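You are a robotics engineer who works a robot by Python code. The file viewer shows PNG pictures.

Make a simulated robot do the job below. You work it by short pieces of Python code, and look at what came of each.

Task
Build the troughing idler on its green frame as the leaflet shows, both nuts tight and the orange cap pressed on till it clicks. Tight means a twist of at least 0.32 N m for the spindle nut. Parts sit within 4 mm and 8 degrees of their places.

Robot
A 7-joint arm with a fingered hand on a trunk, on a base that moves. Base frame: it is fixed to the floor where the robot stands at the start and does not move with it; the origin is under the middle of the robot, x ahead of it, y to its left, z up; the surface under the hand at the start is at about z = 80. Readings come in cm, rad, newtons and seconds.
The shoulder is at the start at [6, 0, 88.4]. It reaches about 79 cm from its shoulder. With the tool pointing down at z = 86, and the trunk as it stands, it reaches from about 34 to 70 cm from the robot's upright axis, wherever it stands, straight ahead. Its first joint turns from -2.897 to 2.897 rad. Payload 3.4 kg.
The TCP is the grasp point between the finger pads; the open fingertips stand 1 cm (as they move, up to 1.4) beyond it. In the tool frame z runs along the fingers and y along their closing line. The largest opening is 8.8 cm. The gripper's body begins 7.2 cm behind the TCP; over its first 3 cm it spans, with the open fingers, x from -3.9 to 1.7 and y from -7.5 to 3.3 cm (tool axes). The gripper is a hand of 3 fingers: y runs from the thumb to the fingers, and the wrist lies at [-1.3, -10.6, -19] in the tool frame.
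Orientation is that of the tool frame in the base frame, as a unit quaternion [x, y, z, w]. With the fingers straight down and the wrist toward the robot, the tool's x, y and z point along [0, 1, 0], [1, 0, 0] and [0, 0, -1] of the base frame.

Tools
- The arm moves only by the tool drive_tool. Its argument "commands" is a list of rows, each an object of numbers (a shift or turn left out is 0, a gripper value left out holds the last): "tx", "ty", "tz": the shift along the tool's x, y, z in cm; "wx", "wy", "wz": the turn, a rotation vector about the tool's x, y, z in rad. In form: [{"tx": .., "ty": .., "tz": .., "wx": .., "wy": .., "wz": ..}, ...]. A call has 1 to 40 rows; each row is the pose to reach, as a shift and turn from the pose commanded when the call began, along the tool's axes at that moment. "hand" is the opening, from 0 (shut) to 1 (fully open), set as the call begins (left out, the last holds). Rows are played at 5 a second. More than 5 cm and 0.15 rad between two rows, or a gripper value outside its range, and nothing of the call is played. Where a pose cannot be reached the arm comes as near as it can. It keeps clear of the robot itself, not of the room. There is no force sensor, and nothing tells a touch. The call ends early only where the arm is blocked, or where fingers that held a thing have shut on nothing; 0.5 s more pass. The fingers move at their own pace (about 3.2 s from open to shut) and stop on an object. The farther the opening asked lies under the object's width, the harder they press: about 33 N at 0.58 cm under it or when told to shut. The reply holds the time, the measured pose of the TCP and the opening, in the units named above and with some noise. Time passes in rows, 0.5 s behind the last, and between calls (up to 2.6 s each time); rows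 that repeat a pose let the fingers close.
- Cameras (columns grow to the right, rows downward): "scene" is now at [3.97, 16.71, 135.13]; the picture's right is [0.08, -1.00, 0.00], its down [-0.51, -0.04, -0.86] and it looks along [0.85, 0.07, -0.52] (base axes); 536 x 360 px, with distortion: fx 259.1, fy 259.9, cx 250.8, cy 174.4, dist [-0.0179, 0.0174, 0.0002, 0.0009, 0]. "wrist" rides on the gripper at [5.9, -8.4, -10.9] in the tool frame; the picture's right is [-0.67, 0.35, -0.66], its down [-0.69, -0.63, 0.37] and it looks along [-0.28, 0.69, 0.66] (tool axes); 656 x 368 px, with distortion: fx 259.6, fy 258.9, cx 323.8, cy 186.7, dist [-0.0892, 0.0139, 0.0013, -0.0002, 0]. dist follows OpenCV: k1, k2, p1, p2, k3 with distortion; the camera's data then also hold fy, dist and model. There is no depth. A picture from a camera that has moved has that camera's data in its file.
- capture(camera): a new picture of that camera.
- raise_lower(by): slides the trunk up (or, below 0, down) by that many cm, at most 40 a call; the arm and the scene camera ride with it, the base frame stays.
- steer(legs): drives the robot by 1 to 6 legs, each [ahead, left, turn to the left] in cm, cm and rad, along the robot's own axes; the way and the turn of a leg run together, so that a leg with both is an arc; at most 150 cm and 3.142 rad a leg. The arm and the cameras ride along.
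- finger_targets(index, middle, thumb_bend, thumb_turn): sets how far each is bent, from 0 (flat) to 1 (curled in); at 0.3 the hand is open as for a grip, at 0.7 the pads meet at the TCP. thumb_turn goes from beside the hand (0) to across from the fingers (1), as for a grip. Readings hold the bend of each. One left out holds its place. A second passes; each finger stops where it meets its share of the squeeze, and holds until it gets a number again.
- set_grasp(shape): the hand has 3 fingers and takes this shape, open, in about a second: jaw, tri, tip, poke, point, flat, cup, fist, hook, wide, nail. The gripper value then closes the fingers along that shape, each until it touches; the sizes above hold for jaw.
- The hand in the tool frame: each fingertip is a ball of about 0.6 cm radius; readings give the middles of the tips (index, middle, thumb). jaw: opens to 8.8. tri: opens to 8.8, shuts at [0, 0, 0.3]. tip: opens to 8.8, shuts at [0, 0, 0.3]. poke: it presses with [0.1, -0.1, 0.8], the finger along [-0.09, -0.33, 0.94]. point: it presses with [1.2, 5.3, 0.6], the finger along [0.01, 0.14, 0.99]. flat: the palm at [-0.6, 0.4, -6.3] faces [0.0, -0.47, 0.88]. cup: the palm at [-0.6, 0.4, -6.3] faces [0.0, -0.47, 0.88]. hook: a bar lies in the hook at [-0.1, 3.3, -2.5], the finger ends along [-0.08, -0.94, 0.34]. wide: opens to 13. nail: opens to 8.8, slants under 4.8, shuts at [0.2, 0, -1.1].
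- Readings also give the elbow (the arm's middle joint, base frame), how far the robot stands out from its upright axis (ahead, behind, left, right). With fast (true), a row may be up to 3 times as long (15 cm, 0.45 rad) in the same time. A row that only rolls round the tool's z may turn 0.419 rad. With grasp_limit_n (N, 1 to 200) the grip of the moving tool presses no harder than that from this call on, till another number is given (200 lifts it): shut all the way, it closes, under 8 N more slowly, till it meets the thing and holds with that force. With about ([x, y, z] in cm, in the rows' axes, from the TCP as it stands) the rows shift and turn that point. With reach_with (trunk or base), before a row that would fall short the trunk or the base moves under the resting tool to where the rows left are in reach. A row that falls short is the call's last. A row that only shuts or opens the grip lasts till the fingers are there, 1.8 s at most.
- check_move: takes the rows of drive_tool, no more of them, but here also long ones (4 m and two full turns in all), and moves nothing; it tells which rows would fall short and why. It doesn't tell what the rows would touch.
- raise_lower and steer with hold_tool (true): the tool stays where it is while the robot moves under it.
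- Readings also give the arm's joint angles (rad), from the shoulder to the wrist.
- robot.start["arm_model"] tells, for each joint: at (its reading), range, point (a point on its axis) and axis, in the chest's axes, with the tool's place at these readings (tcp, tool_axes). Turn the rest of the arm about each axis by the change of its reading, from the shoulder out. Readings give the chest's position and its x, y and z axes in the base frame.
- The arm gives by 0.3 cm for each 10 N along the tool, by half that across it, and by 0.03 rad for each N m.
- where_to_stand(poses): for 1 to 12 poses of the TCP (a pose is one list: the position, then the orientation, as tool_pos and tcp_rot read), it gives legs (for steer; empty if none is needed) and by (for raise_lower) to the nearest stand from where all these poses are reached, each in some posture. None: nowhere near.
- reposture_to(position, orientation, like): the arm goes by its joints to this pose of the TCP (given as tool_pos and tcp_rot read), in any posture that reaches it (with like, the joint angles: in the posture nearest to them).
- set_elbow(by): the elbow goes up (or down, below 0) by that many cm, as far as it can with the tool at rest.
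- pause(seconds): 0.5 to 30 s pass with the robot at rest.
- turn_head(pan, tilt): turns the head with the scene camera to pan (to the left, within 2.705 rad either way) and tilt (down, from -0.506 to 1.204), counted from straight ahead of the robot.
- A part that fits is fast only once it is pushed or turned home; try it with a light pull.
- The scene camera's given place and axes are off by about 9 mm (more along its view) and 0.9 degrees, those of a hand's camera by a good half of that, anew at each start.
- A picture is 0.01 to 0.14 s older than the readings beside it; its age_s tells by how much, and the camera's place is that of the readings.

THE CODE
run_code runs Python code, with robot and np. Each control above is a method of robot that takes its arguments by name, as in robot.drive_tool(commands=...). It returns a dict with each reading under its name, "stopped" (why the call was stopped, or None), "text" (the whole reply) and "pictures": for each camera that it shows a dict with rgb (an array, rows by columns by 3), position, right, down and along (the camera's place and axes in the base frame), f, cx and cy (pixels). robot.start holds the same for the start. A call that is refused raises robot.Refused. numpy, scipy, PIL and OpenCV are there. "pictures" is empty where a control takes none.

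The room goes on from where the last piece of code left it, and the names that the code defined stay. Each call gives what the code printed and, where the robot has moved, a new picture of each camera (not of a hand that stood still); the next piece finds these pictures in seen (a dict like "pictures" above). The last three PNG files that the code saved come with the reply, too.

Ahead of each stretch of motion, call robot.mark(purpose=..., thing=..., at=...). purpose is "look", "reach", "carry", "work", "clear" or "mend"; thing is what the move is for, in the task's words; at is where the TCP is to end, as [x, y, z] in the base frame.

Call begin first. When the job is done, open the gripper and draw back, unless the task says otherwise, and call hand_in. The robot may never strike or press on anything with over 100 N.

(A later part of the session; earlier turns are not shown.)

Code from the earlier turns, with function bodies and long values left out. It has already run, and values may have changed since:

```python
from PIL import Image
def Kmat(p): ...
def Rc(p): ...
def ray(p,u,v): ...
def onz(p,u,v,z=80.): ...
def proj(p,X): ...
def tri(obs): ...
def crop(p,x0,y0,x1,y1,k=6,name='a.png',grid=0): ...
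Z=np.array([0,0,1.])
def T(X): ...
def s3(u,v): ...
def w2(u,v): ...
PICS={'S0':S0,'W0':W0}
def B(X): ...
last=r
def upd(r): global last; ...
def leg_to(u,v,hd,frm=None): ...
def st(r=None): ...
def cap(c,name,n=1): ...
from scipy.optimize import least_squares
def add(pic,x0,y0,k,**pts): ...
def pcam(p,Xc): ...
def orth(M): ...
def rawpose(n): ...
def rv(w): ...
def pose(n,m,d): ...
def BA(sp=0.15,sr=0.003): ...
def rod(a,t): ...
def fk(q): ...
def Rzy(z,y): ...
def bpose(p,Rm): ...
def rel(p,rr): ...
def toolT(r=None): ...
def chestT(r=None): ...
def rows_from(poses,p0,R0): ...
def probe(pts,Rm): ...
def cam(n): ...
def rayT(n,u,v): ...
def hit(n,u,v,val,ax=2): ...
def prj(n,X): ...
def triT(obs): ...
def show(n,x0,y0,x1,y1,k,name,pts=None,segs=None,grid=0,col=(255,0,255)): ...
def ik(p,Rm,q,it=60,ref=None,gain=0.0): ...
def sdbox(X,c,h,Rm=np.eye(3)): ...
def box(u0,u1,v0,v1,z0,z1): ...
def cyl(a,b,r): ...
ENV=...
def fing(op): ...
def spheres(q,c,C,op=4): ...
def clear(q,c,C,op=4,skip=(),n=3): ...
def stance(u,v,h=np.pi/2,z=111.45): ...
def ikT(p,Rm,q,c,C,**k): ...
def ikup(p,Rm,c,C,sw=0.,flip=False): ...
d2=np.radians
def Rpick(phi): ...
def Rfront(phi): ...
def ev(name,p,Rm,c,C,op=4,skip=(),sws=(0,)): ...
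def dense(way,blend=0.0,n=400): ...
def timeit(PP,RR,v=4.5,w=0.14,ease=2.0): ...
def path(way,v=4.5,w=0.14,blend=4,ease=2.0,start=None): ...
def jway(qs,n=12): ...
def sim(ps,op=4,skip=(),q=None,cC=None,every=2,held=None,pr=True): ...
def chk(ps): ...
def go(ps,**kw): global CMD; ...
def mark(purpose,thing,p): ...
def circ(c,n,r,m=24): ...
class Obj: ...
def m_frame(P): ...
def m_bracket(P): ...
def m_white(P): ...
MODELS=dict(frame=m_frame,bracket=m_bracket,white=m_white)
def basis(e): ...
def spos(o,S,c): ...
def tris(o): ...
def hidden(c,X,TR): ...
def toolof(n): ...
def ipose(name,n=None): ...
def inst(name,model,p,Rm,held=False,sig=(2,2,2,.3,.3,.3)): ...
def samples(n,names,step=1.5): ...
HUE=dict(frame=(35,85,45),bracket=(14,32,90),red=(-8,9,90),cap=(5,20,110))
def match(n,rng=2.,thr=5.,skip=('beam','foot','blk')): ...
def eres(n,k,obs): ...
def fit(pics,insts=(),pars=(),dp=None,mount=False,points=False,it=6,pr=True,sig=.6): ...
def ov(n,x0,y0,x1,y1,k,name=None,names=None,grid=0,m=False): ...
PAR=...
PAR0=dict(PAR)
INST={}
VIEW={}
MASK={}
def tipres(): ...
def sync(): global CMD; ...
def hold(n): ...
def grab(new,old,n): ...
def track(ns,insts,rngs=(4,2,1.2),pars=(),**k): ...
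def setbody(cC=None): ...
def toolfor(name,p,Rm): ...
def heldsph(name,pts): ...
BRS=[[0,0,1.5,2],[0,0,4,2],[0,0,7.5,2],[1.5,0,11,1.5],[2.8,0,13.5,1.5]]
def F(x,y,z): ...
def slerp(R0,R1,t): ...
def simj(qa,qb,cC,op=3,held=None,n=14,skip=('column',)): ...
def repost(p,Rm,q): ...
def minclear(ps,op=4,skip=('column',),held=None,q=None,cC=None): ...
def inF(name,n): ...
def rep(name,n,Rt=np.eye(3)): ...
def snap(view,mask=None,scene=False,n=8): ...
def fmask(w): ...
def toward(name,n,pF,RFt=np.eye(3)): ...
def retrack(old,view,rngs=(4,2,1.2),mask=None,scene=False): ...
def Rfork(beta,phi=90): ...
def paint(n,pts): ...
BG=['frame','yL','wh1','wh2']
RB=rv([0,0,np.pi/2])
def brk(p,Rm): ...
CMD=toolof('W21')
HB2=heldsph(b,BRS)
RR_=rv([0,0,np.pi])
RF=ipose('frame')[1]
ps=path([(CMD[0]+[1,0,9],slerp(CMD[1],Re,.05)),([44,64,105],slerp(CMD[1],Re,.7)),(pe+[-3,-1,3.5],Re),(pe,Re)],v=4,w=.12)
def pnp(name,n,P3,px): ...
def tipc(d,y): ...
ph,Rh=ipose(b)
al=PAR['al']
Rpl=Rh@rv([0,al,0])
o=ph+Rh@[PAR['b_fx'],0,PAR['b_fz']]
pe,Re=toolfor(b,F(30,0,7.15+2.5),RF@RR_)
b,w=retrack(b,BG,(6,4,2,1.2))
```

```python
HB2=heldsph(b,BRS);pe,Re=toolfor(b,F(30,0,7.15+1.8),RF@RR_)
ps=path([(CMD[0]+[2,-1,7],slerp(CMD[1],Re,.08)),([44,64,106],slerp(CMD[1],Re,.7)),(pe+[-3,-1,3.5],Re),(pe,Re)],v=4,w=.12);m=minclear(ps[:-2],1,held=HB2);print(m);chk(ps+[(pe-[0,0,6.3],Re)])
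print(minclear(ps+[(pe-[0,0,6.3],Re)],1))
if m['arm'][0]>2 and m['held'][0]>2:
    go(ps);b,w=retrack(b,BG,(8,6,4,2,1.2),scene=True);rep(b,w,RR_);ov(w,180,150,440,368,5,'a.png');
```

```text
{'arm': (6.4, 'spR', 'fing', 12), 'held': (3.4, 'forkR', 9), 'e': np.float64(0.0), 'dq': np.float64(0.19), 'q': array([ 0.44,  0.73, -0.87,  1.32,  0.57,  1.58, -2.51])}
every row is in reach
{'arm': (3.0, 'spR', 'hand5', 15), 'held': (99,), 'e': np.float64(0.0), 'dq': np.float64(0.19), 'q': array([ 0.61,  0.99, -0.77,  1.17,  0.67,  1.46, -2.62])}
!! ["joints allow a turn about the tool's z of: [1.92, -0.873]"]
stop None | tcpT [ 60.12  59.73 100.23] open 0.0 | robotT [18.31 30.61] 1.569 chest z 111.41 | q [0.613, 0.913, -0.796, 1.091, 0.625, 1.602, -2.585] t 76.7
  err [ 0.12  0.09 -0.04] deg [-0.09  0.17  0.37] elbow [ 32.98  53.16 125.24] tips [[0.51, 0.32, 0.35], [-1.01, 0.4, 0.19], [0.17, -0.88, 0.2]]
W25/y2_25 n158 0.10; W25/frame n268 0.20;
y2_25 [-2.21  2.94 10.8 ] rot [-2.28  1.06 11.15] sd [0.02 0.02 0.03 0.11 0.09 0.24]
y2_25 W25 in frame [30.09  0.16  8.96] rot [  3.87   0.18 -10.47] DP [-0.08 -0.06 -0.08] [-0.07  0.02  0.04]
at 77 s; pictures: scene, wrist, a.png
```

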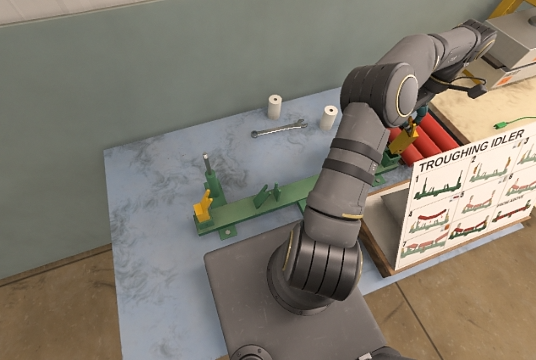

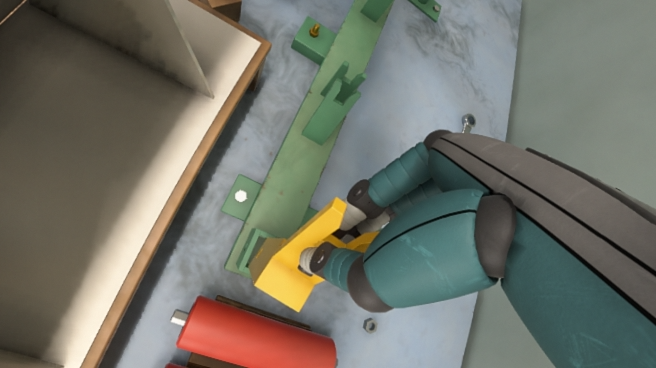

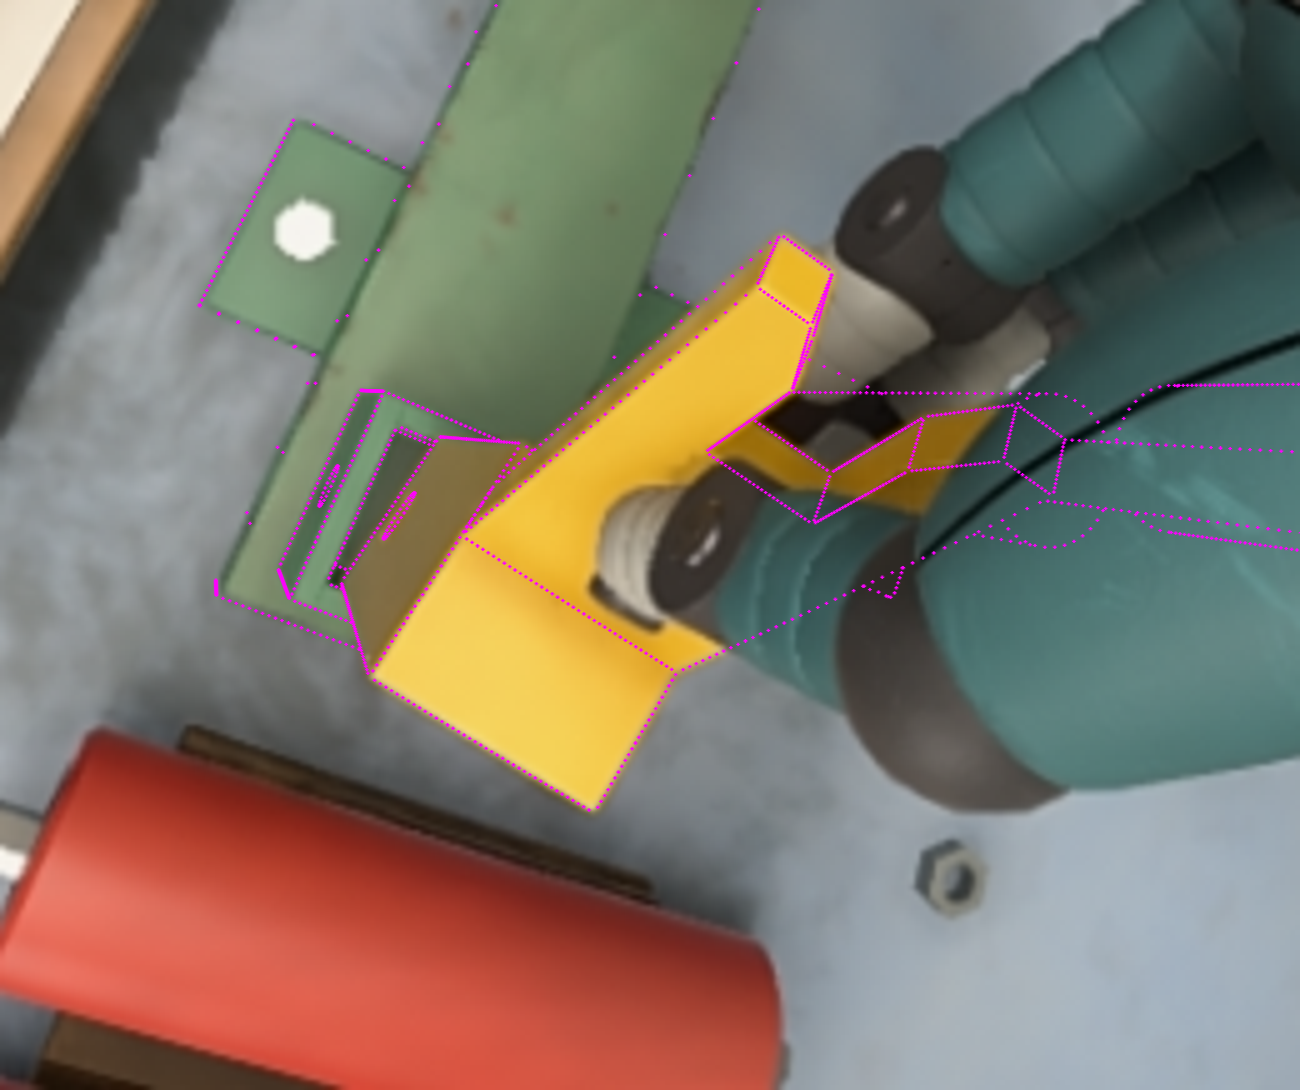

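```python
a=toward(b,w,[30.0,0,7.7],RR_);ps=path([a],v=1.,w=.08);print(minclear(ps+[(a[0]-[0,0,5],a[1])],1));chk(ps+[(a[0]-[0,0,5],a[1])])
go(ps)
b,w=retrack(b,BG,(6,4,2,1.2),scene=True);rep(b,w,RR_);ov(w,200,180,400,330,6,'a.png');
sn='S'+w[1:];ov(sn,370,100,450,180,10,'b.png');
```

```text
{'arm': (2.3, 'spR', 'hand4', 4), 'held': (99,), 'e': np.float64(0.01), 'dq': np.float64(0.11), 'q': array([ 0.57,  1.  , -0.76,  1.16,  0.58,  1.47, -2.72])}
every row is in reach
!! ["joints allow a turn about the tool's z of: [1.92, -0.873]"]
stop None | tcpT [60.04 60.04 99.17] open 0.0 | robotT [18.31 30.61] 1.569 chest z 111.41 | q [0.583, 0.941, -0.782, 1.084, 0.541, 1.588, -2.704] t 77.8
  err [0.16 0.18 0.17] deg [ 0.22  0.15 -0.05] elbow [ 32.74  53.94 124.83] tips [[0.51, 0.32, 0.35], [-1.01, 0.4, 0.19], [0.13, -0.94, 0.17]]
W26/y2_26 n162 0.12; W26/frame n382 0.16;
y2_26 [-2.28  2.97 10.78] rot [-0.02 -0.39 -0.48] sd [0.02 0.02 0.03 0.11 0.1  0.25]
y2_26 W26 in frame [30.03  0.13  7.83] rot [0.43 0.11 0.13] DP [ 0.06 -0.06  0.  ] [-0.    0.06 -0.04]
at 78 s; pictures: scene, wrist, a.png, b.png
```

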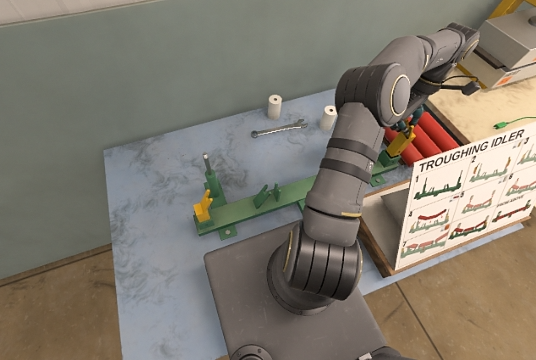

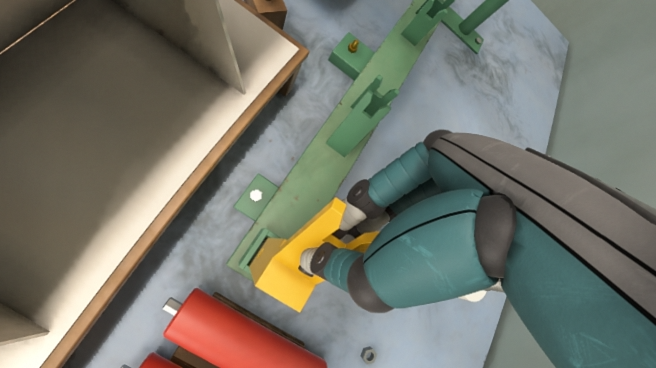

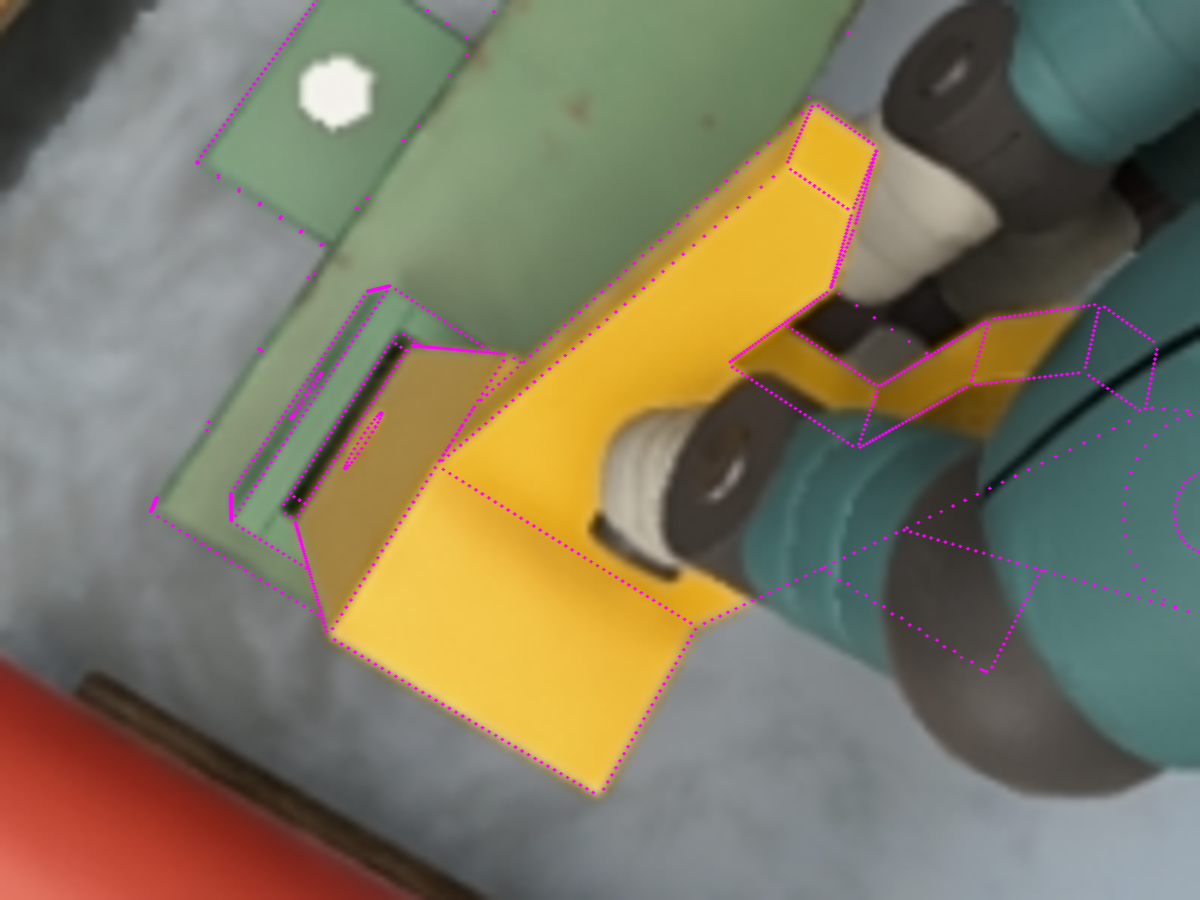

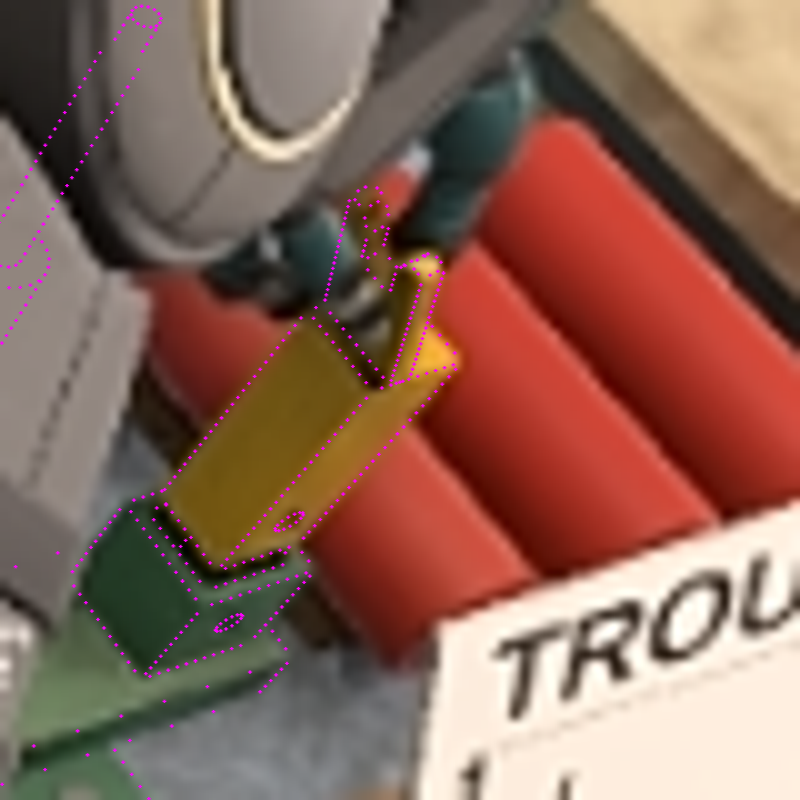

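```python
a=toward(b,w,[29.98,-.01,7.65],RR_);c_=toward(b,w,[29.98,-.01,6.6],RR_)
go(path([a],v=1.)+[a]+path([c_],v=.35,start=a,ease=1))
b,w=retrack(b,BG,(6,4,2,1.2));rep(b,w,RR_);ov(w,200,180,400,330,6,'a.png');
```

```text
!! ["joints allow a turn about the tool's z of: [1.92, -1.047]"]
stop None | tcpT [60.   59.69 98.01] open 0.0 | robotT [18.31 30.61] 1.569 chest z 111.41 | q [0.578, 0.956, -0.775, 1.098, 0.538, 1.562, -2.7] t 79.3
  err [ 0.2  -0.12  0.24] deg [-0.03 -0.04  0.12] elbow [ 32.87  54.1  124.35] tips [[0.51, 0.32, 0.35], [-1.04, 0.35, 0.16], [0.13, -0.94, 0.17]]
W27/y2_27 n151 0.10; W27/frame n345 0.18;
y2_27 [-2.3   2.98 10.77] rot [-0.27  0.14  0.44] sd [0.02 0.03 0.04 0.12 0.11 0.29]
y2_27 W27 in frame [30.01 -0.    6.68] rot [-0.12  0.12 -0.23] DP [ 0.02 -0.07  0.02] [ 0.    0.08 -0.02]
at 79 s; pictures: scene, wrist, a.png
```

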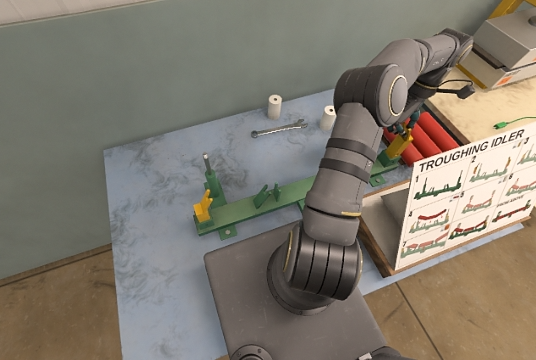

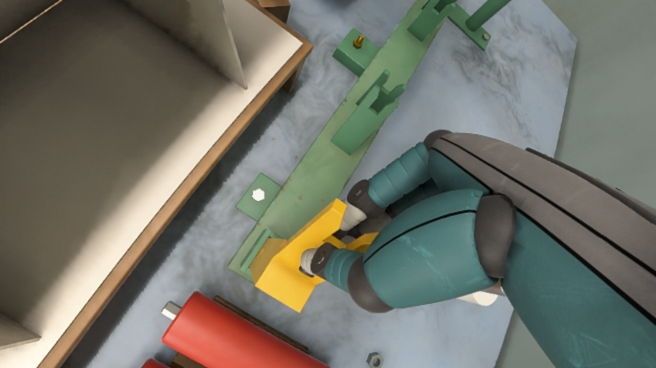

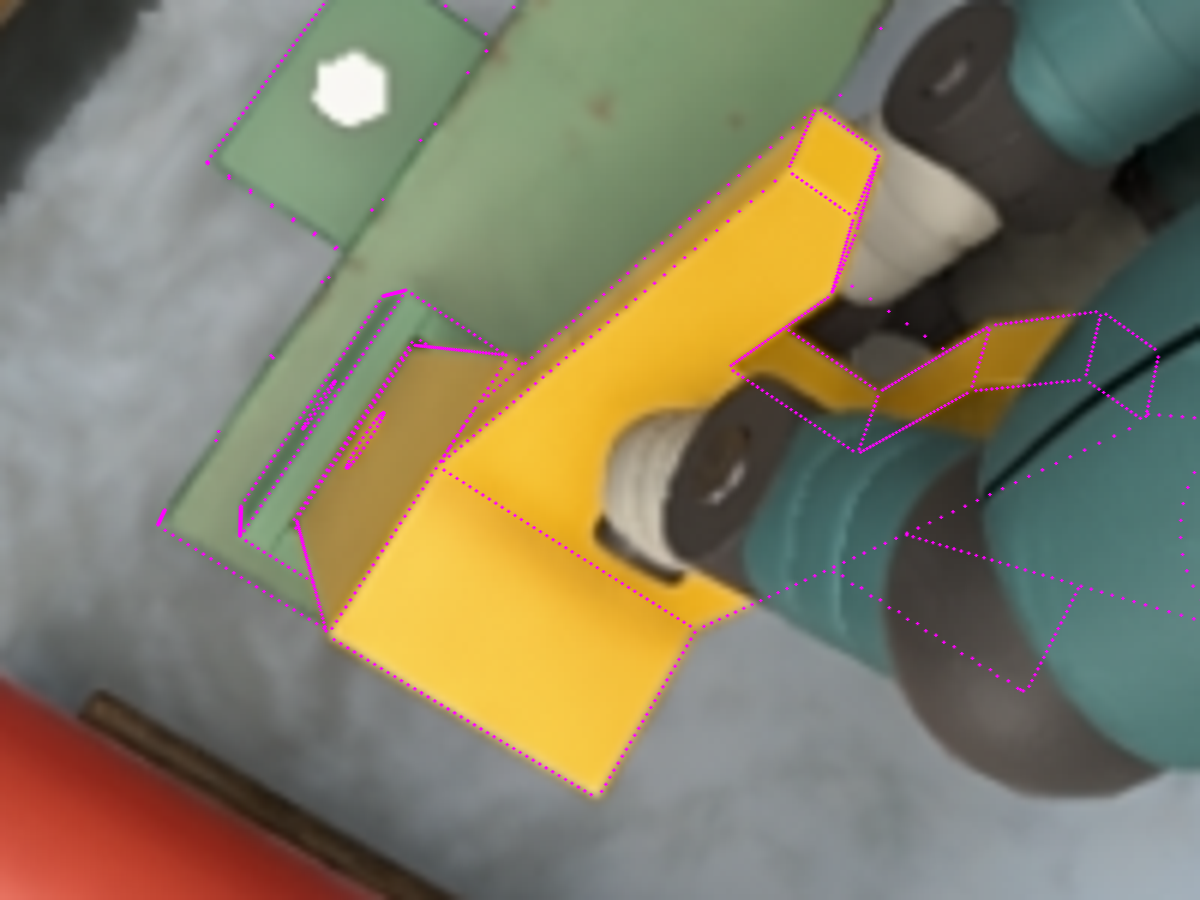

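```python
a=toward(b,w,[29.99,0,2.85],RR_);mark('work','second yellow bracket',a[0])
go(path([a],v=.8)+[a])
b,w=retrack(b,BG,(6,4,2,1.2),scene=True);rep(b,w,RR_);ov(w,200,180,400,330,6,'a.png');
```

```text
!! ["joints allow a turn about the tool's z of: [1.92, -1.222]"]
stop None | tcpT [60.   59.74 94.61] open 0.0 | robotT [18.31 30.61] 1.569 chest z 111.42 | q [0.579, 0.993, -0.744, 1.145, 0.545, 1.471, -2.714] t 81.3
  err [ 0.23 -0.04  0.68] deg [ 0.   -0.14  0.36] elbow [ 32.97  54.81 123.57] tips [[0.59, 0.16, 0.28], [-0.99, 0.46, 0.16], [0.03, -0.87, 0.2]]
W28/y2_28 n118 0.10; W28/frame n350 0.22;
y2_28 [-2.43  3.   10.7 ] rot [-0.02 -0.92 -1.03] sd [0.03 0.04 0.04 0.23 0.15 0.34]
y2_28 W28 in frame [29.96  0.04  3.28] rot [0.33 0.   1.55] DP [-0.01 -0.16 -0.19] [-0.03  0.05  0.09]
at 81 s; pictures: scene, wrist, a.png
```

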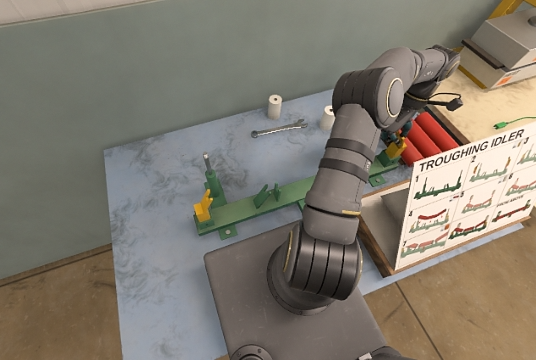

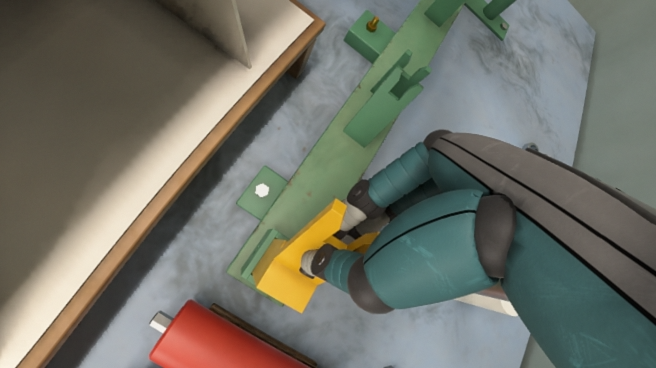

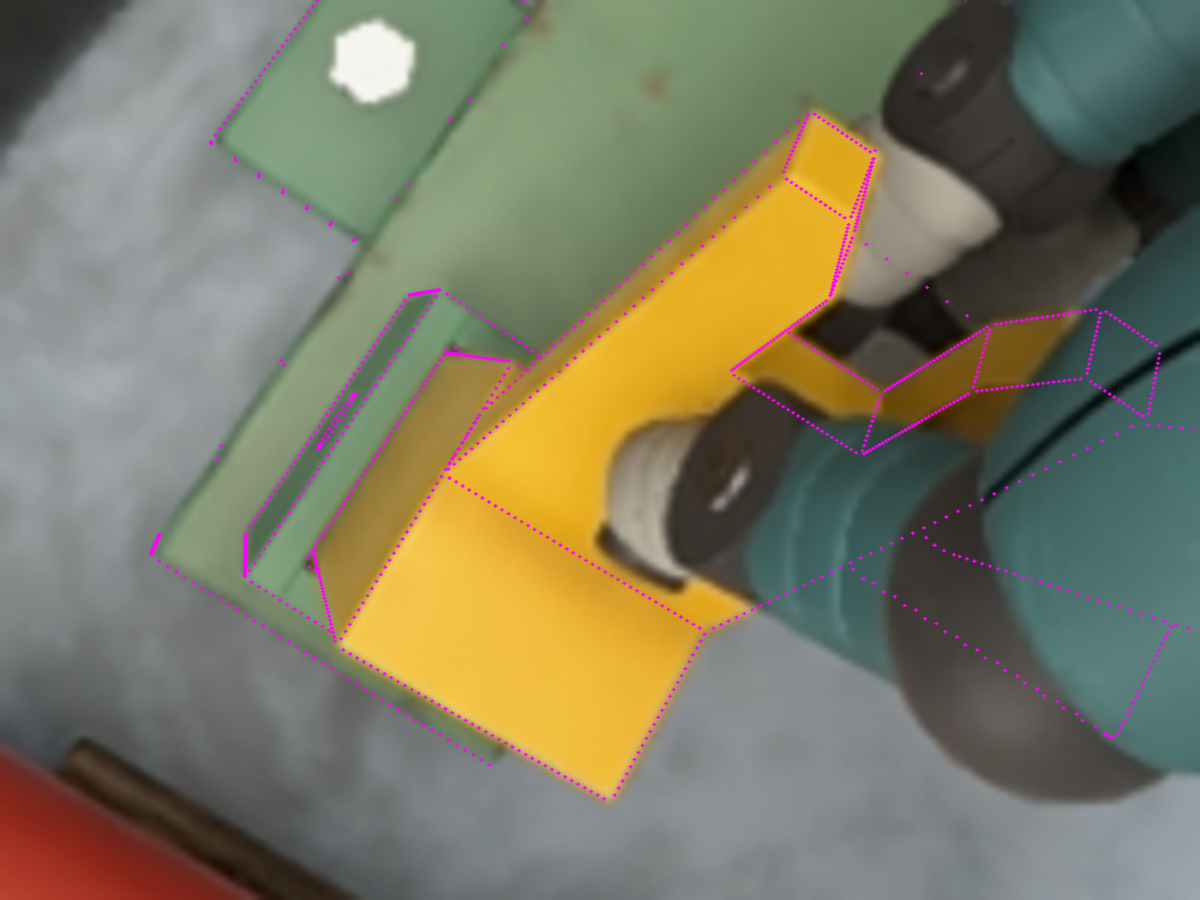

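```python
inst('yR','bracket',F(30,0,3.28),RF@RR_,sig=(.1,.1,.3,.02,.02,.04));ENV['yR']=brk(*ipose('yR'));ENV['yL']=brk(*ipose('yL'))
a=toward(b,w,[29.98,0,3.28+.38],RR_@rv([0,0,.005]));dp=RF@RR_@[np.sin(d2(25)),0,np.cos(d2(25))];pb_=a[0]+6.5*dp+[0,-.5,0]
mark('clear','second yellow bracket',pb_)
go([a,a]);go([a],hand=0.42)
ps=path([(pb_,a[1])],v=3.);print(minclear(ps,3.7));go(ps)
BG=['frame','yL','yR','wh1','wh2'];w=snap(BG,scene=True);track([w],['yR']);rep('yR',w,RR_)
crop(PICS['W28'],130,280,330,368,8,'a.png');crop(PICS['W9'],255,245,335,345,10,'b.png');
```

```text
!! ["joints allow a turn about the tool's z of: [1.92, -1.047]"]
stop None | tcpT [59.94 59.91 94.53] open 0.0 | robotT [18.31 30.61] 1.569 chest z 111.33 | q [0.585, 1.002, -0.744, 1.127, 0.548, 1.489, -2.683] t 82.1
  err [0.16 0.06 0.22] deg [-0.2   0.12  0.2 ] elbow [ 33.2   54.76 123.36] tips [[0.59, 0.16, 0.28], [-0.99, 0.46, 0.16], [0.03, -0.87, 0.2]]
!! ["joints allow a turn about the tool's z of: [1.92, -1.047]"]
stop None | tcpT [59.97 59.93 94.48] open 3.7 | robotT [18.31 30.61] 1.569 chest z 111.33 | q [0.585, 1.004, -0.744, 1.127, 0.55, 1.485, -2.683] t 83.7
  err [0.19 0.08 0.17] deg [-0.21 -0.02 -0.01] elbow [ 33.2   54.76 123.36] tips [[0.42, 2.5, 0.39], [-0.86, 2.39, 0.18], [-0.01, -2.49, 0.21]]
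{'arm': (1.0, 'yR', 'tip', 0), 'held': (99,), 'e': np.float64(0.0), 'dq': np.float64(0.06), 'q': array([ 0.47,  0.82, -0.8 ,  1.28,  0.49,  1.53, -2.67])}
!! ["joints allow a turn about the tool's z of: [1.92, -1.222]"]
stop None | tcpT [ 57.21  59.33 100.47] open 3.72 | robotT [18.31 30.61] 1.569 chest z 111.36 | q [0.471, 0.831, -0.817, 1.258, 0.497, 1.545, -2.679] t 85.1
  err [ 0.17 -0.03  0.27] deg [-0.11 -0.07  0.02] elbow [ 29.94  53.99 127.28] tips [[0.42, 2.5, 0.39], [-0.86, 2.39, 0.18], [-0.01, -2.49, 0.21]]
W29/frame n417 0.20; W29/yR n173 0.11;
yR [61.96 59.71 83.35] rot [ 0.05 -0.02 -0.22] sd [0.04 0.03 0.08 0.15 0.16 0.24]
yR W29 in frame [29.97 -0.01  3.34] rot [ 0.05 -0.02 -0.22] DP [ 0.03 -0.09 -0.01] [-0.02  0.02  0.01]
at 85 s; pictures: scene, wrist, a.png, b.png
```

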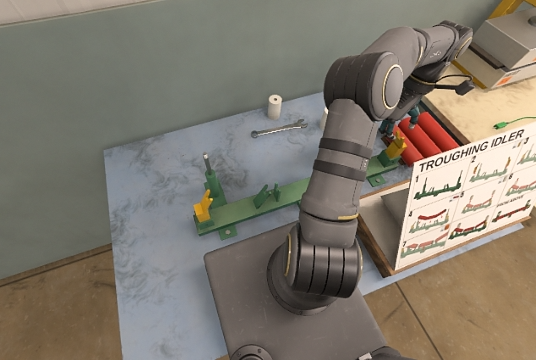

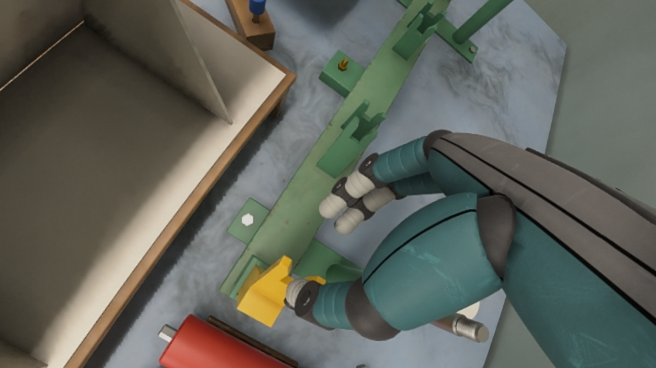

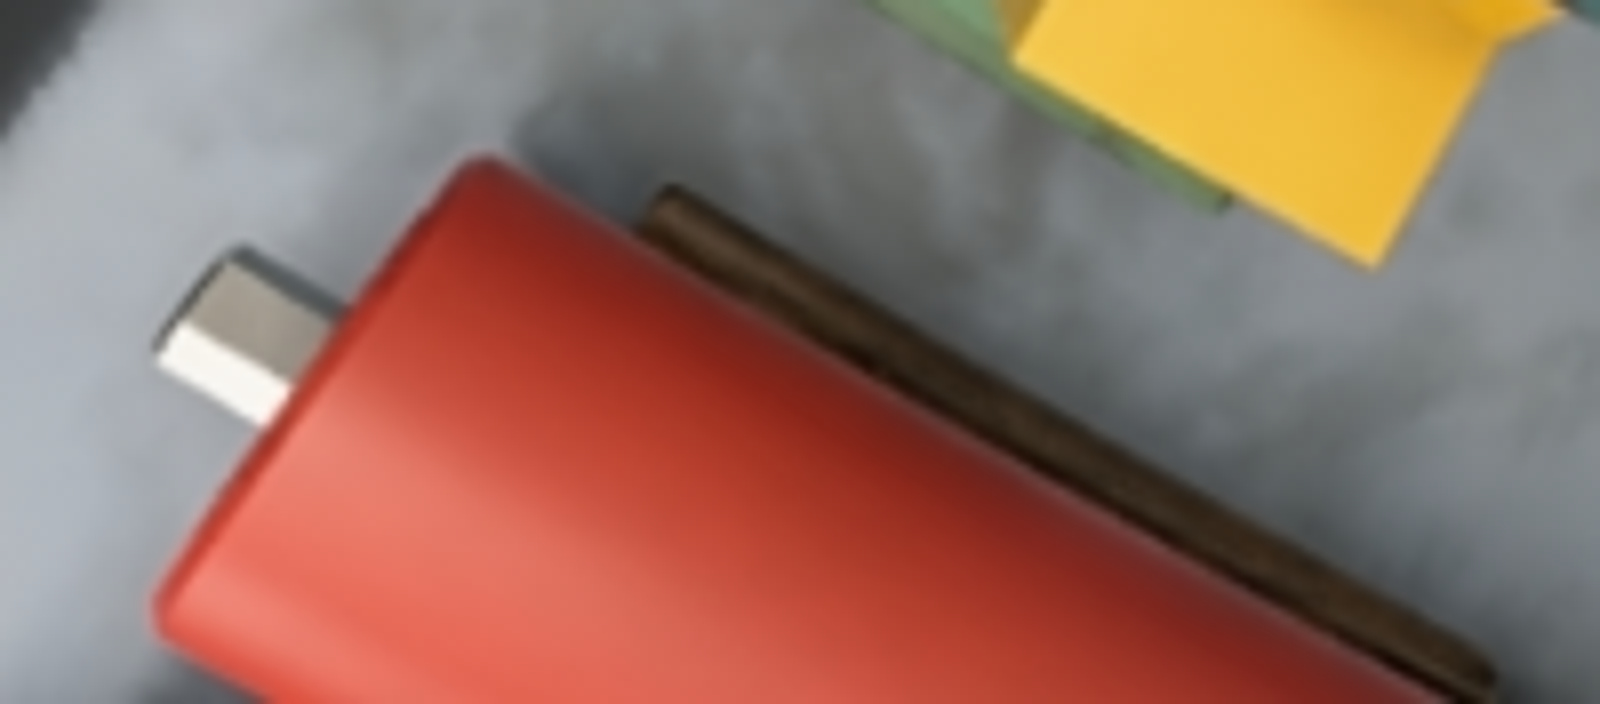

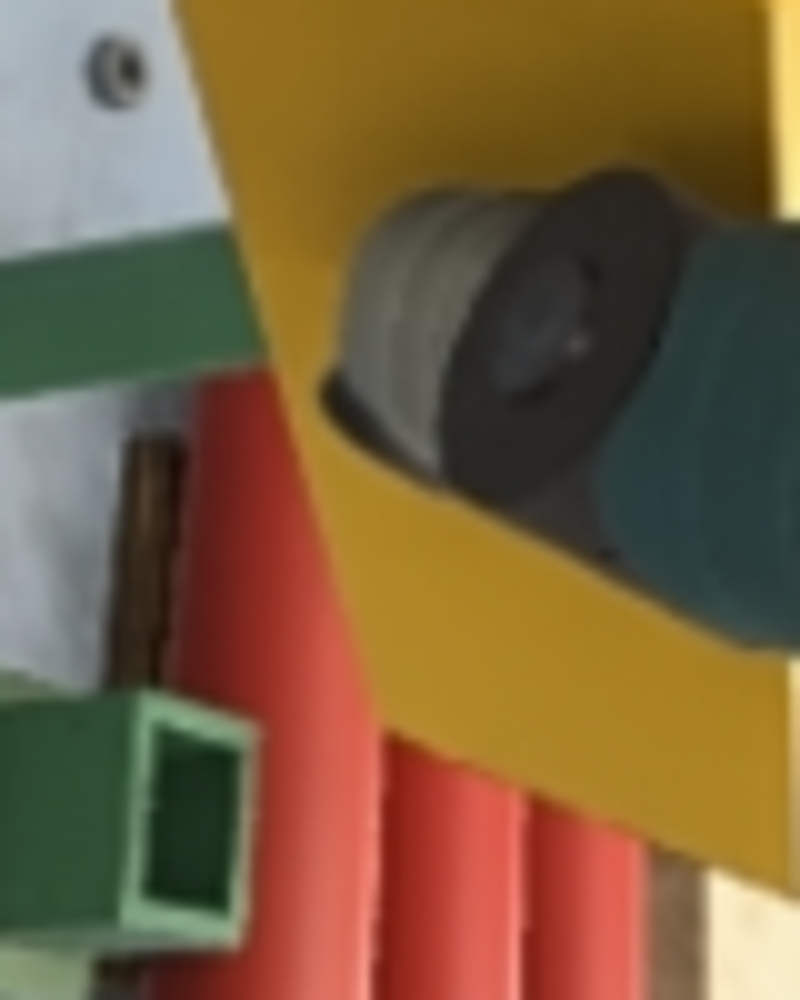

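```python
def m_pin(P):
    o=Obj();o.cyl((0,0,-P['k_L']),(0,0,0),P['k_r'],'knob');o.cyl((0,0,0),(0,0,P['p_L']),P['p_r'],'ax',ends=(0,1));return o.done()
def m_block(P):
    o=Obj();o.box(-P['pb_x'],P['pb_x'],-P['pb_y'],P['pb_y'],0,P['pb_z'],tag='b');return o.done()
def m_riser(P):
    o=Obj();o.box(0,44.,-P['r_w'],0,P['r_z']-P['r_t'],P['r_z'],tag='b');o.box(P['r_i'],44-P['r_i'],-P['r_w']+P['r_j'],-P['r_j'],P['r_z'],P['r_z']+.2,tag='sheet');return o.done()
MODELS.update(pin=m_pin,block=m_block,riser=m_riser);HUE['pin']=(102,122,95)
new=dict(k_L=2.1,k_r=.95,p_L=4.9,p_r=.38,pb_x=5.,pb_y=1.75,pb_z=3.5,r_w=21.5,r_z=7.,r_t=1.2,r_i=1.,r_j=1.);PAR.update(new);PAR0.update(new)
Rdn=rv([np.pi,0,0])
inst('pin1','pin',[32.06,36.5,85.25],Rdn,sig=(1,1,1,.03,.03,0));inst('pin2','pin',[35.3,41.0,85.25],Rdn,sig=(1,1,1,.03,.03,0))
inst('block','block',[33.7,38.75,80],rv([0,0,.945]),sig=(1,1,.02,0,0,.1));inst('riser','riser',[40.95,50.3,80],np.eye(3),sig=(1,1,.02,0,0,.02))
pp_=['W14','W15','W16','W29','W28','W26','S2','S3','W0']
for n in pp_: VIEW[n]=list(dict.fromkeys(VIEW[n]+['pin1','pin2','block','riser']))
MASK['S2']=[[(390,130),(536,130),(536,360),(360,360)]]
track(pp_,['pin1','pin2','block','riser'],(5,3,2,1.2),pars=[k for k in new if k!='p_L'],dp=[])
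a=ov('W15',450,10,640,170,5);b_=ov('W29',150,0,340,160,5);Image.fromarray(np.hstack([a,b_])).save('a.png')
```

```text
W14/y1c_14 n322 0.16; W14/frame n574 0.19; W14/y2 n71 0.15; W14/wh1 n62 0.15; W14/wh2 n48 0.38; W14/pin1 n33 0.29; W14/pin2 n44 0.29; W14/block n100 0.25; W14/riser n152 0.31; W15/y1c_15 n353 0.39; W15/frame n539 0.50; W15/y2 n74 0.14; W15/wh1 n59 0.12; W15/wh2 n46 0.33; W15/pin1 n35 0.23; W15/pin2 n37 0.33; W15/block n161 0.23; W15/riser n121 0.23; W16/yL n320 0.20; W16/frame n582 0.21; W16/y2 n95 0.16; W16/wh1 n70 0.15; W16/wh2 n70 0.17; W16/pin1 n29 0.52; W16/pin2 n39 0.28; W16/block n16 0.22; W16/riser n166 0.38; W29/frame n417 0.20; W29/yR n174 0.11; W29/pin2 n23 0.26; W29/block n91 0.14; W29/riser n141 0.19; W28/y2_28 n118 0.10; W28/frame n349 0.22; W28/riser n115 0.40; W26/y2_26 n163 0.12; W26/frame n382 0.16; W26/block n38 0.07; W26/riser n133 0.22; S2/frame n422 0.14; S2/y1 n78 0.10; S2/y2 n50 0.09; S2/wh1 n60 0.13; S2/wh2 n52 0.12; S2/pin1 n29 0.68; S2/pin2 n29 0.35; S2/block n76 0.17; S2/riser n57 1.35; S3/frame n221 0.16; S3/y2 n26 0.20; S3/wh1 n50 0.17; S3/wh2 n14 0.14; S3/pin1 n31 0.27; S3/pin2 n16 0.34; S3/block n62 0.12; S3/riser n55 0.45; W0/frame n689 0.16; W0/y1 n125 0.14; W0/y2 n95 0.12; W0/wh1 n20 0.31; W0/wh2 n67 0.16; W0/pin1 n2 0.34; W0/pin2 n31 0.47; W0/block n132 0.25; W0/riser n7 0.39;
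pin1 [32.06 36.52 85.53] rot [0.37 0.07 0.  ] sd [0.03 0.02 0.02 0.53 0.83]
pin2 [35.27 41.09 85.54] rot [0.18 0.31 0.  ] sd [0.02 0.01 0.02 0.43 0.68]
block [33.67 38.82 79.99] rot [0.   0.   0.63] sd [0.01 0.01 0.01 0.11]
riser [41.1  50.54 80.  ] rot [ 0.    0.   -0.15] sd [0.01 0.01 0.02 0.02]
k_L 1.970(0.02), k_r 0.985(0.01), p_r 0.393(0.01), pb_x 4.995(0.01), pb_y 1.983(0.01), pb_z 3.548(0.01), r_w 20.975(0.01), r_z 7.154(0.02), r_t 1.418(0.01), r_i 0.819(0.02), r_j 0.983(0.01)
at 85 s; pictures: a.png
```

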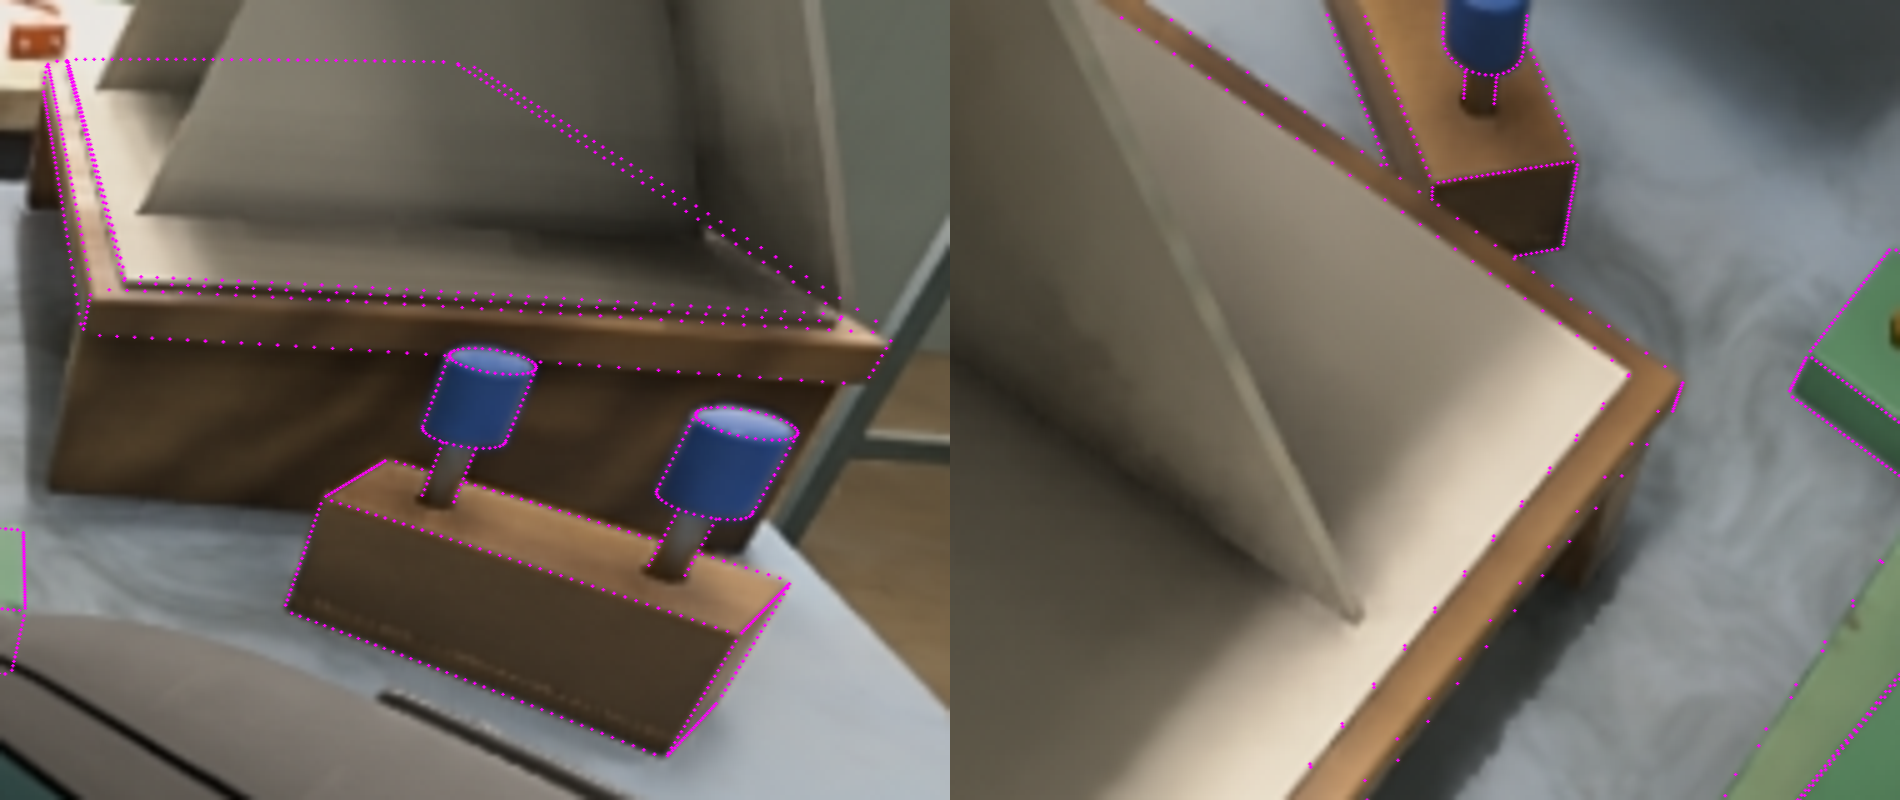

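```python
ENV['riser']=box(41.05,85.1,29.5,50.55,80,87.2)
for k in('pin1','pin2'):
    p=ipose(k)[0];ENV[k]=cyl([*p[:2],80],[*p[:2],87.55],1)
ENV['block']=lambda X:sdbox(X,np.array([33.67,38.82,81.8]),np.array([5,2,1.8]),rv([0,0,.956]))
def Rpin_pick(ya,psi):
    y=np.array([np.cos(d2(ya)),np.sin(d2(ya)),0]);h=np.cross(Z,y);return Rzy(h*np.sin(d2(psi))-Z*np.cos(d2(psi)),y)
def Rpin_put(psi,roll): return rv([0,-d2(roll),0])@Rzy([0,np.cos(d2(psi)),-np.sin(d2(psi))],[-1,0,0])
def simsteer(q,a,b_,op=4,held=None,n=10,skip=('column','plate','mast','head')):
    best=(99,);hb=(99,)
    for t in np.linspace(0,1,n+1):
        c,C=stance(*(np.array(a)*(1-t)+np.array(b_)*t));best=min(best,clear(q,c,C,op,skip,1)[0]+(round(t,1),))
        if held is not None:
            p,Rm,_,_=fk(q);X=c+(p+held[:,:3]@Rm.T)@C.T;hb=min(hb,min((round(float((f(X)-held[:,3]).min()),1),k,round(t,1)) for k,f in ENV.items() if k not in skip))
    return best,hb
print(Rpin_put(90,25))
for uv in ((8,3),(12,3),(12,-3),(5,8)):
    c,C=stance(*uv);setbody((c,C));print(uv)
    ev('pin2',[35.27,41.09,86.7],Rpin_pick(20,40),c,C,3.5,('pin2','column'),(0,.5))
    ev('putL',[2,52,85.4],Rpin_put(40,15),c,C,2,('column',),(0,.5))
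    ev('pin1',[32.06,36.5,86.4],Rpin_pick(20,90),c,C,3.5,('pin1','column'),(0,.5))
for uv in ((18.3,30.6),(22,33)):
    c,C=stance(*uv);setbody((c,C));print(uv)
    for roll in (15,30,45): ev('putR%d'%roll,[62,51.9,85.5],Rpin_put(90,roll),c,C,2,('column',),(.3,.7))
setbody()
```

```text
[[ 0.   -0.91  0.42]
 [-1.    0.    0.  ]
 [-0.   -0.42 -0.91]]
(8, 3)
pin2       sw0.0 L29.2 [ 0.94  0.63  0.    2.33  2.65  0.75 -2.09] marg 0.21 [(0.5, 'pin1', 'fing'), (0.6, 'riser', 'fing'), (1.7, 'block', 'tip')]
pin2       sw0.5 L29.2 [ 0.23  0.8  -0.67  2.33  2.6   0.97 -1.6 ] marg 0.24 [(0.5, 'pin1', 'fing'), (0.6, 'riser', 'fing'), (1.7, 'block', 'tip')]
putL       sw0.0 L31.1 [ 0.03  0.65 -0.    2.25  2.31  0.68  2.03] marg 0.31 [(3.7, 'beam', 'tip'), (3.8, 'table', 'tip'), (4.1, 'sockL', 'tip')]
putL       sw0.5 L31.1 [-0.66  0.81 -0.67  2.25  2.33  0.99  2.41] marg 0.31 [(3.7, 'beam', 'tip'), (3.8, 'table', 'tip'), (4.1, 'sockL', 'tip')]
pin1       sw0.0 L33.9 [ 1.29  1.26  0.    2.13  2.14  1.71 -1.78] marg 0.30 [(1.3, 'block', 'tip'), (2.1, 'pin2', 'tip'), (2.5, 'table', 'hand4')]
pin1       sw0.5 L33.9 [ 0.81  1.34 -0.32  2.13  2.52  2.   -1.5 ] marg 0.00 [(1.3, 'block', 'tip'), (2.1, 'pin2', 'tip'), (2.5, 'table', 'hand4')]
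(12, 3)
pin2       sw0.0 L26.3 [ 0.84  0.6   0.    2.45  2.79  0.82 -2.15] marg 0.07 [(0.5, 'pin1', 'fing'), (0.6, 'riser', 'fing'), (1.7, 'block', 'tip')]
pin2       sw0.5 L26.3 [ 0.09  0.77 -0.67  2.45  2.73  0.99 -1.64] marg 0.12 [(0.5, 'pin1', 'fing'), (0.6, 'riser', 'fing'), (1.7, 'block', 'tip')]
putL       sw0.0 L31.2 [-0.11  0.65  0.    2.25  2.47  0.65  2.  ] marg 0.32 [(3.7, 'beam', 'tip'), (3.8, 'table', 'tip'), (4.1, 'sockL', 'tip')]
putL       sw0.5 L31.2 [-0.79  0.81 -0.67  2.25  2.43  0.92  2.45] marg 0.32 [(3.7, 'beam', 'tip'), (3.8, 'table', 'tip'), (4.1, 'sockL', 'tip')]
pin1       sw0.0 L31.7 [ 1.22  1.3   0.    2.23  2.18  1.8  -1.88] marg 0.21 [(1.3, 'block', 'tip'), (2.1, 'pin2', 'tip'), (2.5, 'plate', 'hand0')]
pin1       sw0.5 L31.7 [ 0.74  1.36 -0.28  2.23  2.58  2.08 -1.56] marg -0.08 [(1.3, 'block', 'tip'), (2.1, 'pin2', 'tip'), (2.5, 'plate', 'hand0')]
(12, -3)
pin2       sw0.0 L30.4 [ 0.68  0.65  0.    2.28  2.94  0.71 -2.14] marg -0.08 [(0.5, 'pin1', 'fing'), (0.6, 'riser', 'fing'), (1.7, 'block', 'tip')]
pin2       sw0.5 L30.4 [-0.01  0.82 -0.66  2.28  2.8   0.82 -1.56] marg 0.07 [(0.5, 'pin1', 'fing'), (0.6, 'riser', 'fing'), (1.7, 'block', 'tip')]
putL       sw0.0 L36.9 [-0.09  0.75 -0.    2.    2.3   0.55  2.18] marg 0.56 [(3.7, 'beam', 'tip'), (3.8, 'table', 'tip'), (4.1, 'sockL', 'tip')]
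putL       sw0.5 L36.9 [-0.68  0.89 -0.63  2.    2.31  0.84  2.58] marg 0.42 [(3.7, 'beam', 'tip'), (3.8, 'table', 'tip'), (4.1, 'sockL', 'tip')]
pin1       sw0.0 L33.3 [ 0.94  1.27  0.    2.16  2.47  1.8  -1.75] marg 0.21 [(1.3, 'block', 'tip'), (2.1, 'pin2', 'tip'), (2.5, 'plate', 'hand0')]
pin1       sw0.5 L33.3 [ 0.47  1.34 -0.31  2.16  2.89  1.98 -1.36] marg -0.03 [(1.3, 'block', 'tip'), (2.1, 'pin2', 'tip'), (2.5, 'plate', 'hand0')]
(5, 8)
pin2       sw0.0 L29.3 [ 1.15  0.64  0.    2.33  2.4   0.78 -2.04] marg 0.24 [(0.5, 'pin1', 'fing'), (0.6, 'riser', 'fing'), (1.7, 'block', 'tip')]
pin2       sw0.5 L29.3 [ 0.45  0.8  -0.67  2.33  2.43  1.06 -1.64] marg 0.24 [(0.5, 'pin1', 'fing'), (0.6, 'riser', 'fing'), (1.7, 'block', 'tip')]
putL       sw0.0 L26.7 [ 0.15  0.59 -0.    2.43  2.27  0.78  1.92] marg 0.13 [(3.7, 'beam', 'tip'), (3.8, 'table', 'tip'), (4.1, 'sockL', 'tip')]
putL       sw0.5 L26.7 [-0.6   0.76 -0.69  2.43  2.32  1.1   2.27] marg 0.13 [(3.7, 'beam', 'tip'), (3.8, 'table', 'tip'), (4.1, 'sockL', 'tip')]
pin1       sw0.0 L35.3 [ 1.53  1.26  0.    2.07  1.9   1.63 -1.74] marg 0.38 [(1.3, 'block', 'tip'), (2.1, 'pin2', 'tip'), (2.5, 'table', 'hand4')]
pin1       sw0.5 L35.3 [ 1.06  1.33 -0.34  2.07  2.26  1.98 -1.55] marg 0.03 [(1.3, 'block', 'tip'), (2.1, 'pin2', 'tip'), (2.5, 'table', 'hand4')]
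(18.3, 30.6)
putR15     sw0.3 L51.9 [ 1.05  1.07 -0.34  1.14  0.42  1.37 -3.01] marg -0.01 [(-0.6, 'riser', 'fing'), (1.6, 'leaf', 'fore0'), (2.5, 'yR', 'hand4')]
putR15     sw0.7 L51.9 [ 0.83  1.2  -0.76  1.14  0.79  1.48  3.11] marg -0.10 [(-0.6, 'riser', 'fing'), (2.5, 'leaf', 'elb'), (2.5, 'yR', 'hand4')]
putR30     sw0.3 L46.5 [ 0.92  0.88 -0.39  1.5   0.42  0.96 -3.04] marg -0.04 [(-0.6, 'riser', 'fing'), (1.9, 'yR', 'hand2'), (2.9, 'leaf', 'fore')]
putR30     sw0.7 L46.5 [ 0.63  1.05 -0.83  1.5   0.85  1.11  3.01] marg -0.01 [(-0.6, 'riser', 'fing'), (1.9, 'yR', 'hand2'), (3.3, 'beam', 'tip')]
putR45     sw0.3 L41.5 [ 0.79  0.76 -0.44  1.78  0.45  0.57 -3.04] marg -0.04 [(-0.8, 'riser', 'fing'), (1.7, 'yR', 'hand2'), (2.8, 'beam', 'fing')]
putR45     sw0.7 L41.5 [ 0.45  0.97 -0.89  1.78  1.01  0.76  2.89] marg 0.11 [(-0.8, 'riser', 'fing'), (1.7, 'yR', 'hand2'), (2.8, 'beam', 'fing')]
(22, 33)
putR15     sw0.3 L47.6 [ 1.    0.93 -0.38  1.43  0.42  1.24 -3.09] marg -0.09 [(-0.6, 'riser', 'fing'), (2.5, 'yR', 'hand4'), (3.1, 'leaf', 'fore')]
putR15     sw0.7 L47.6 [ 0.73  1.09 -0.81  1.43  0.8   1.38  2.99] marg 0.01 [(-0.6, 'riser', 'fing'), (2.5, 'yR', 'hand4'), (3.4, 'beam', 'tip')]
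putR30     sw0.3 L42.3 [ 0.87  0.76 -0.44  1.74  0.45  0.86 -3.11] marg -0.11 [(-0.6, 'riser', 'fing'), (2.0, 'yR', 'hand2'), (3.3, 'beam', 'tip')]
putR30     sw0.7 L42.3 [ 0.53  0.97 -0.89  1.74  0.9   1.04  2.9 ] marg 0.10 [(-0.6, 'riser', 'fing'), (1.9, 'yR', 'hand2'), (3.3, 'beam', 'tip')]
putR45     sw0.3 L37.1 [ 0.74  0.67 -0.49  1.99  0.53  0.48  3.13] marg -0.13 [(-0.8, 'riser', 'fing'), (1.7, 'yR', 'hand2'), (2.8, 'beam', 'fing')]
putR45     sw0.7 L37.1 [ 0.36  0.91 -0.95  1.99  1.11  0.71  2.75] marg 0.25 [(-0.8, 'riser', 'fing'), (1.7, 'yR', 'hand2'), (2.8, 'beam', 'fing')]
at 85 s; pictures: none, as the robot has not moved
```

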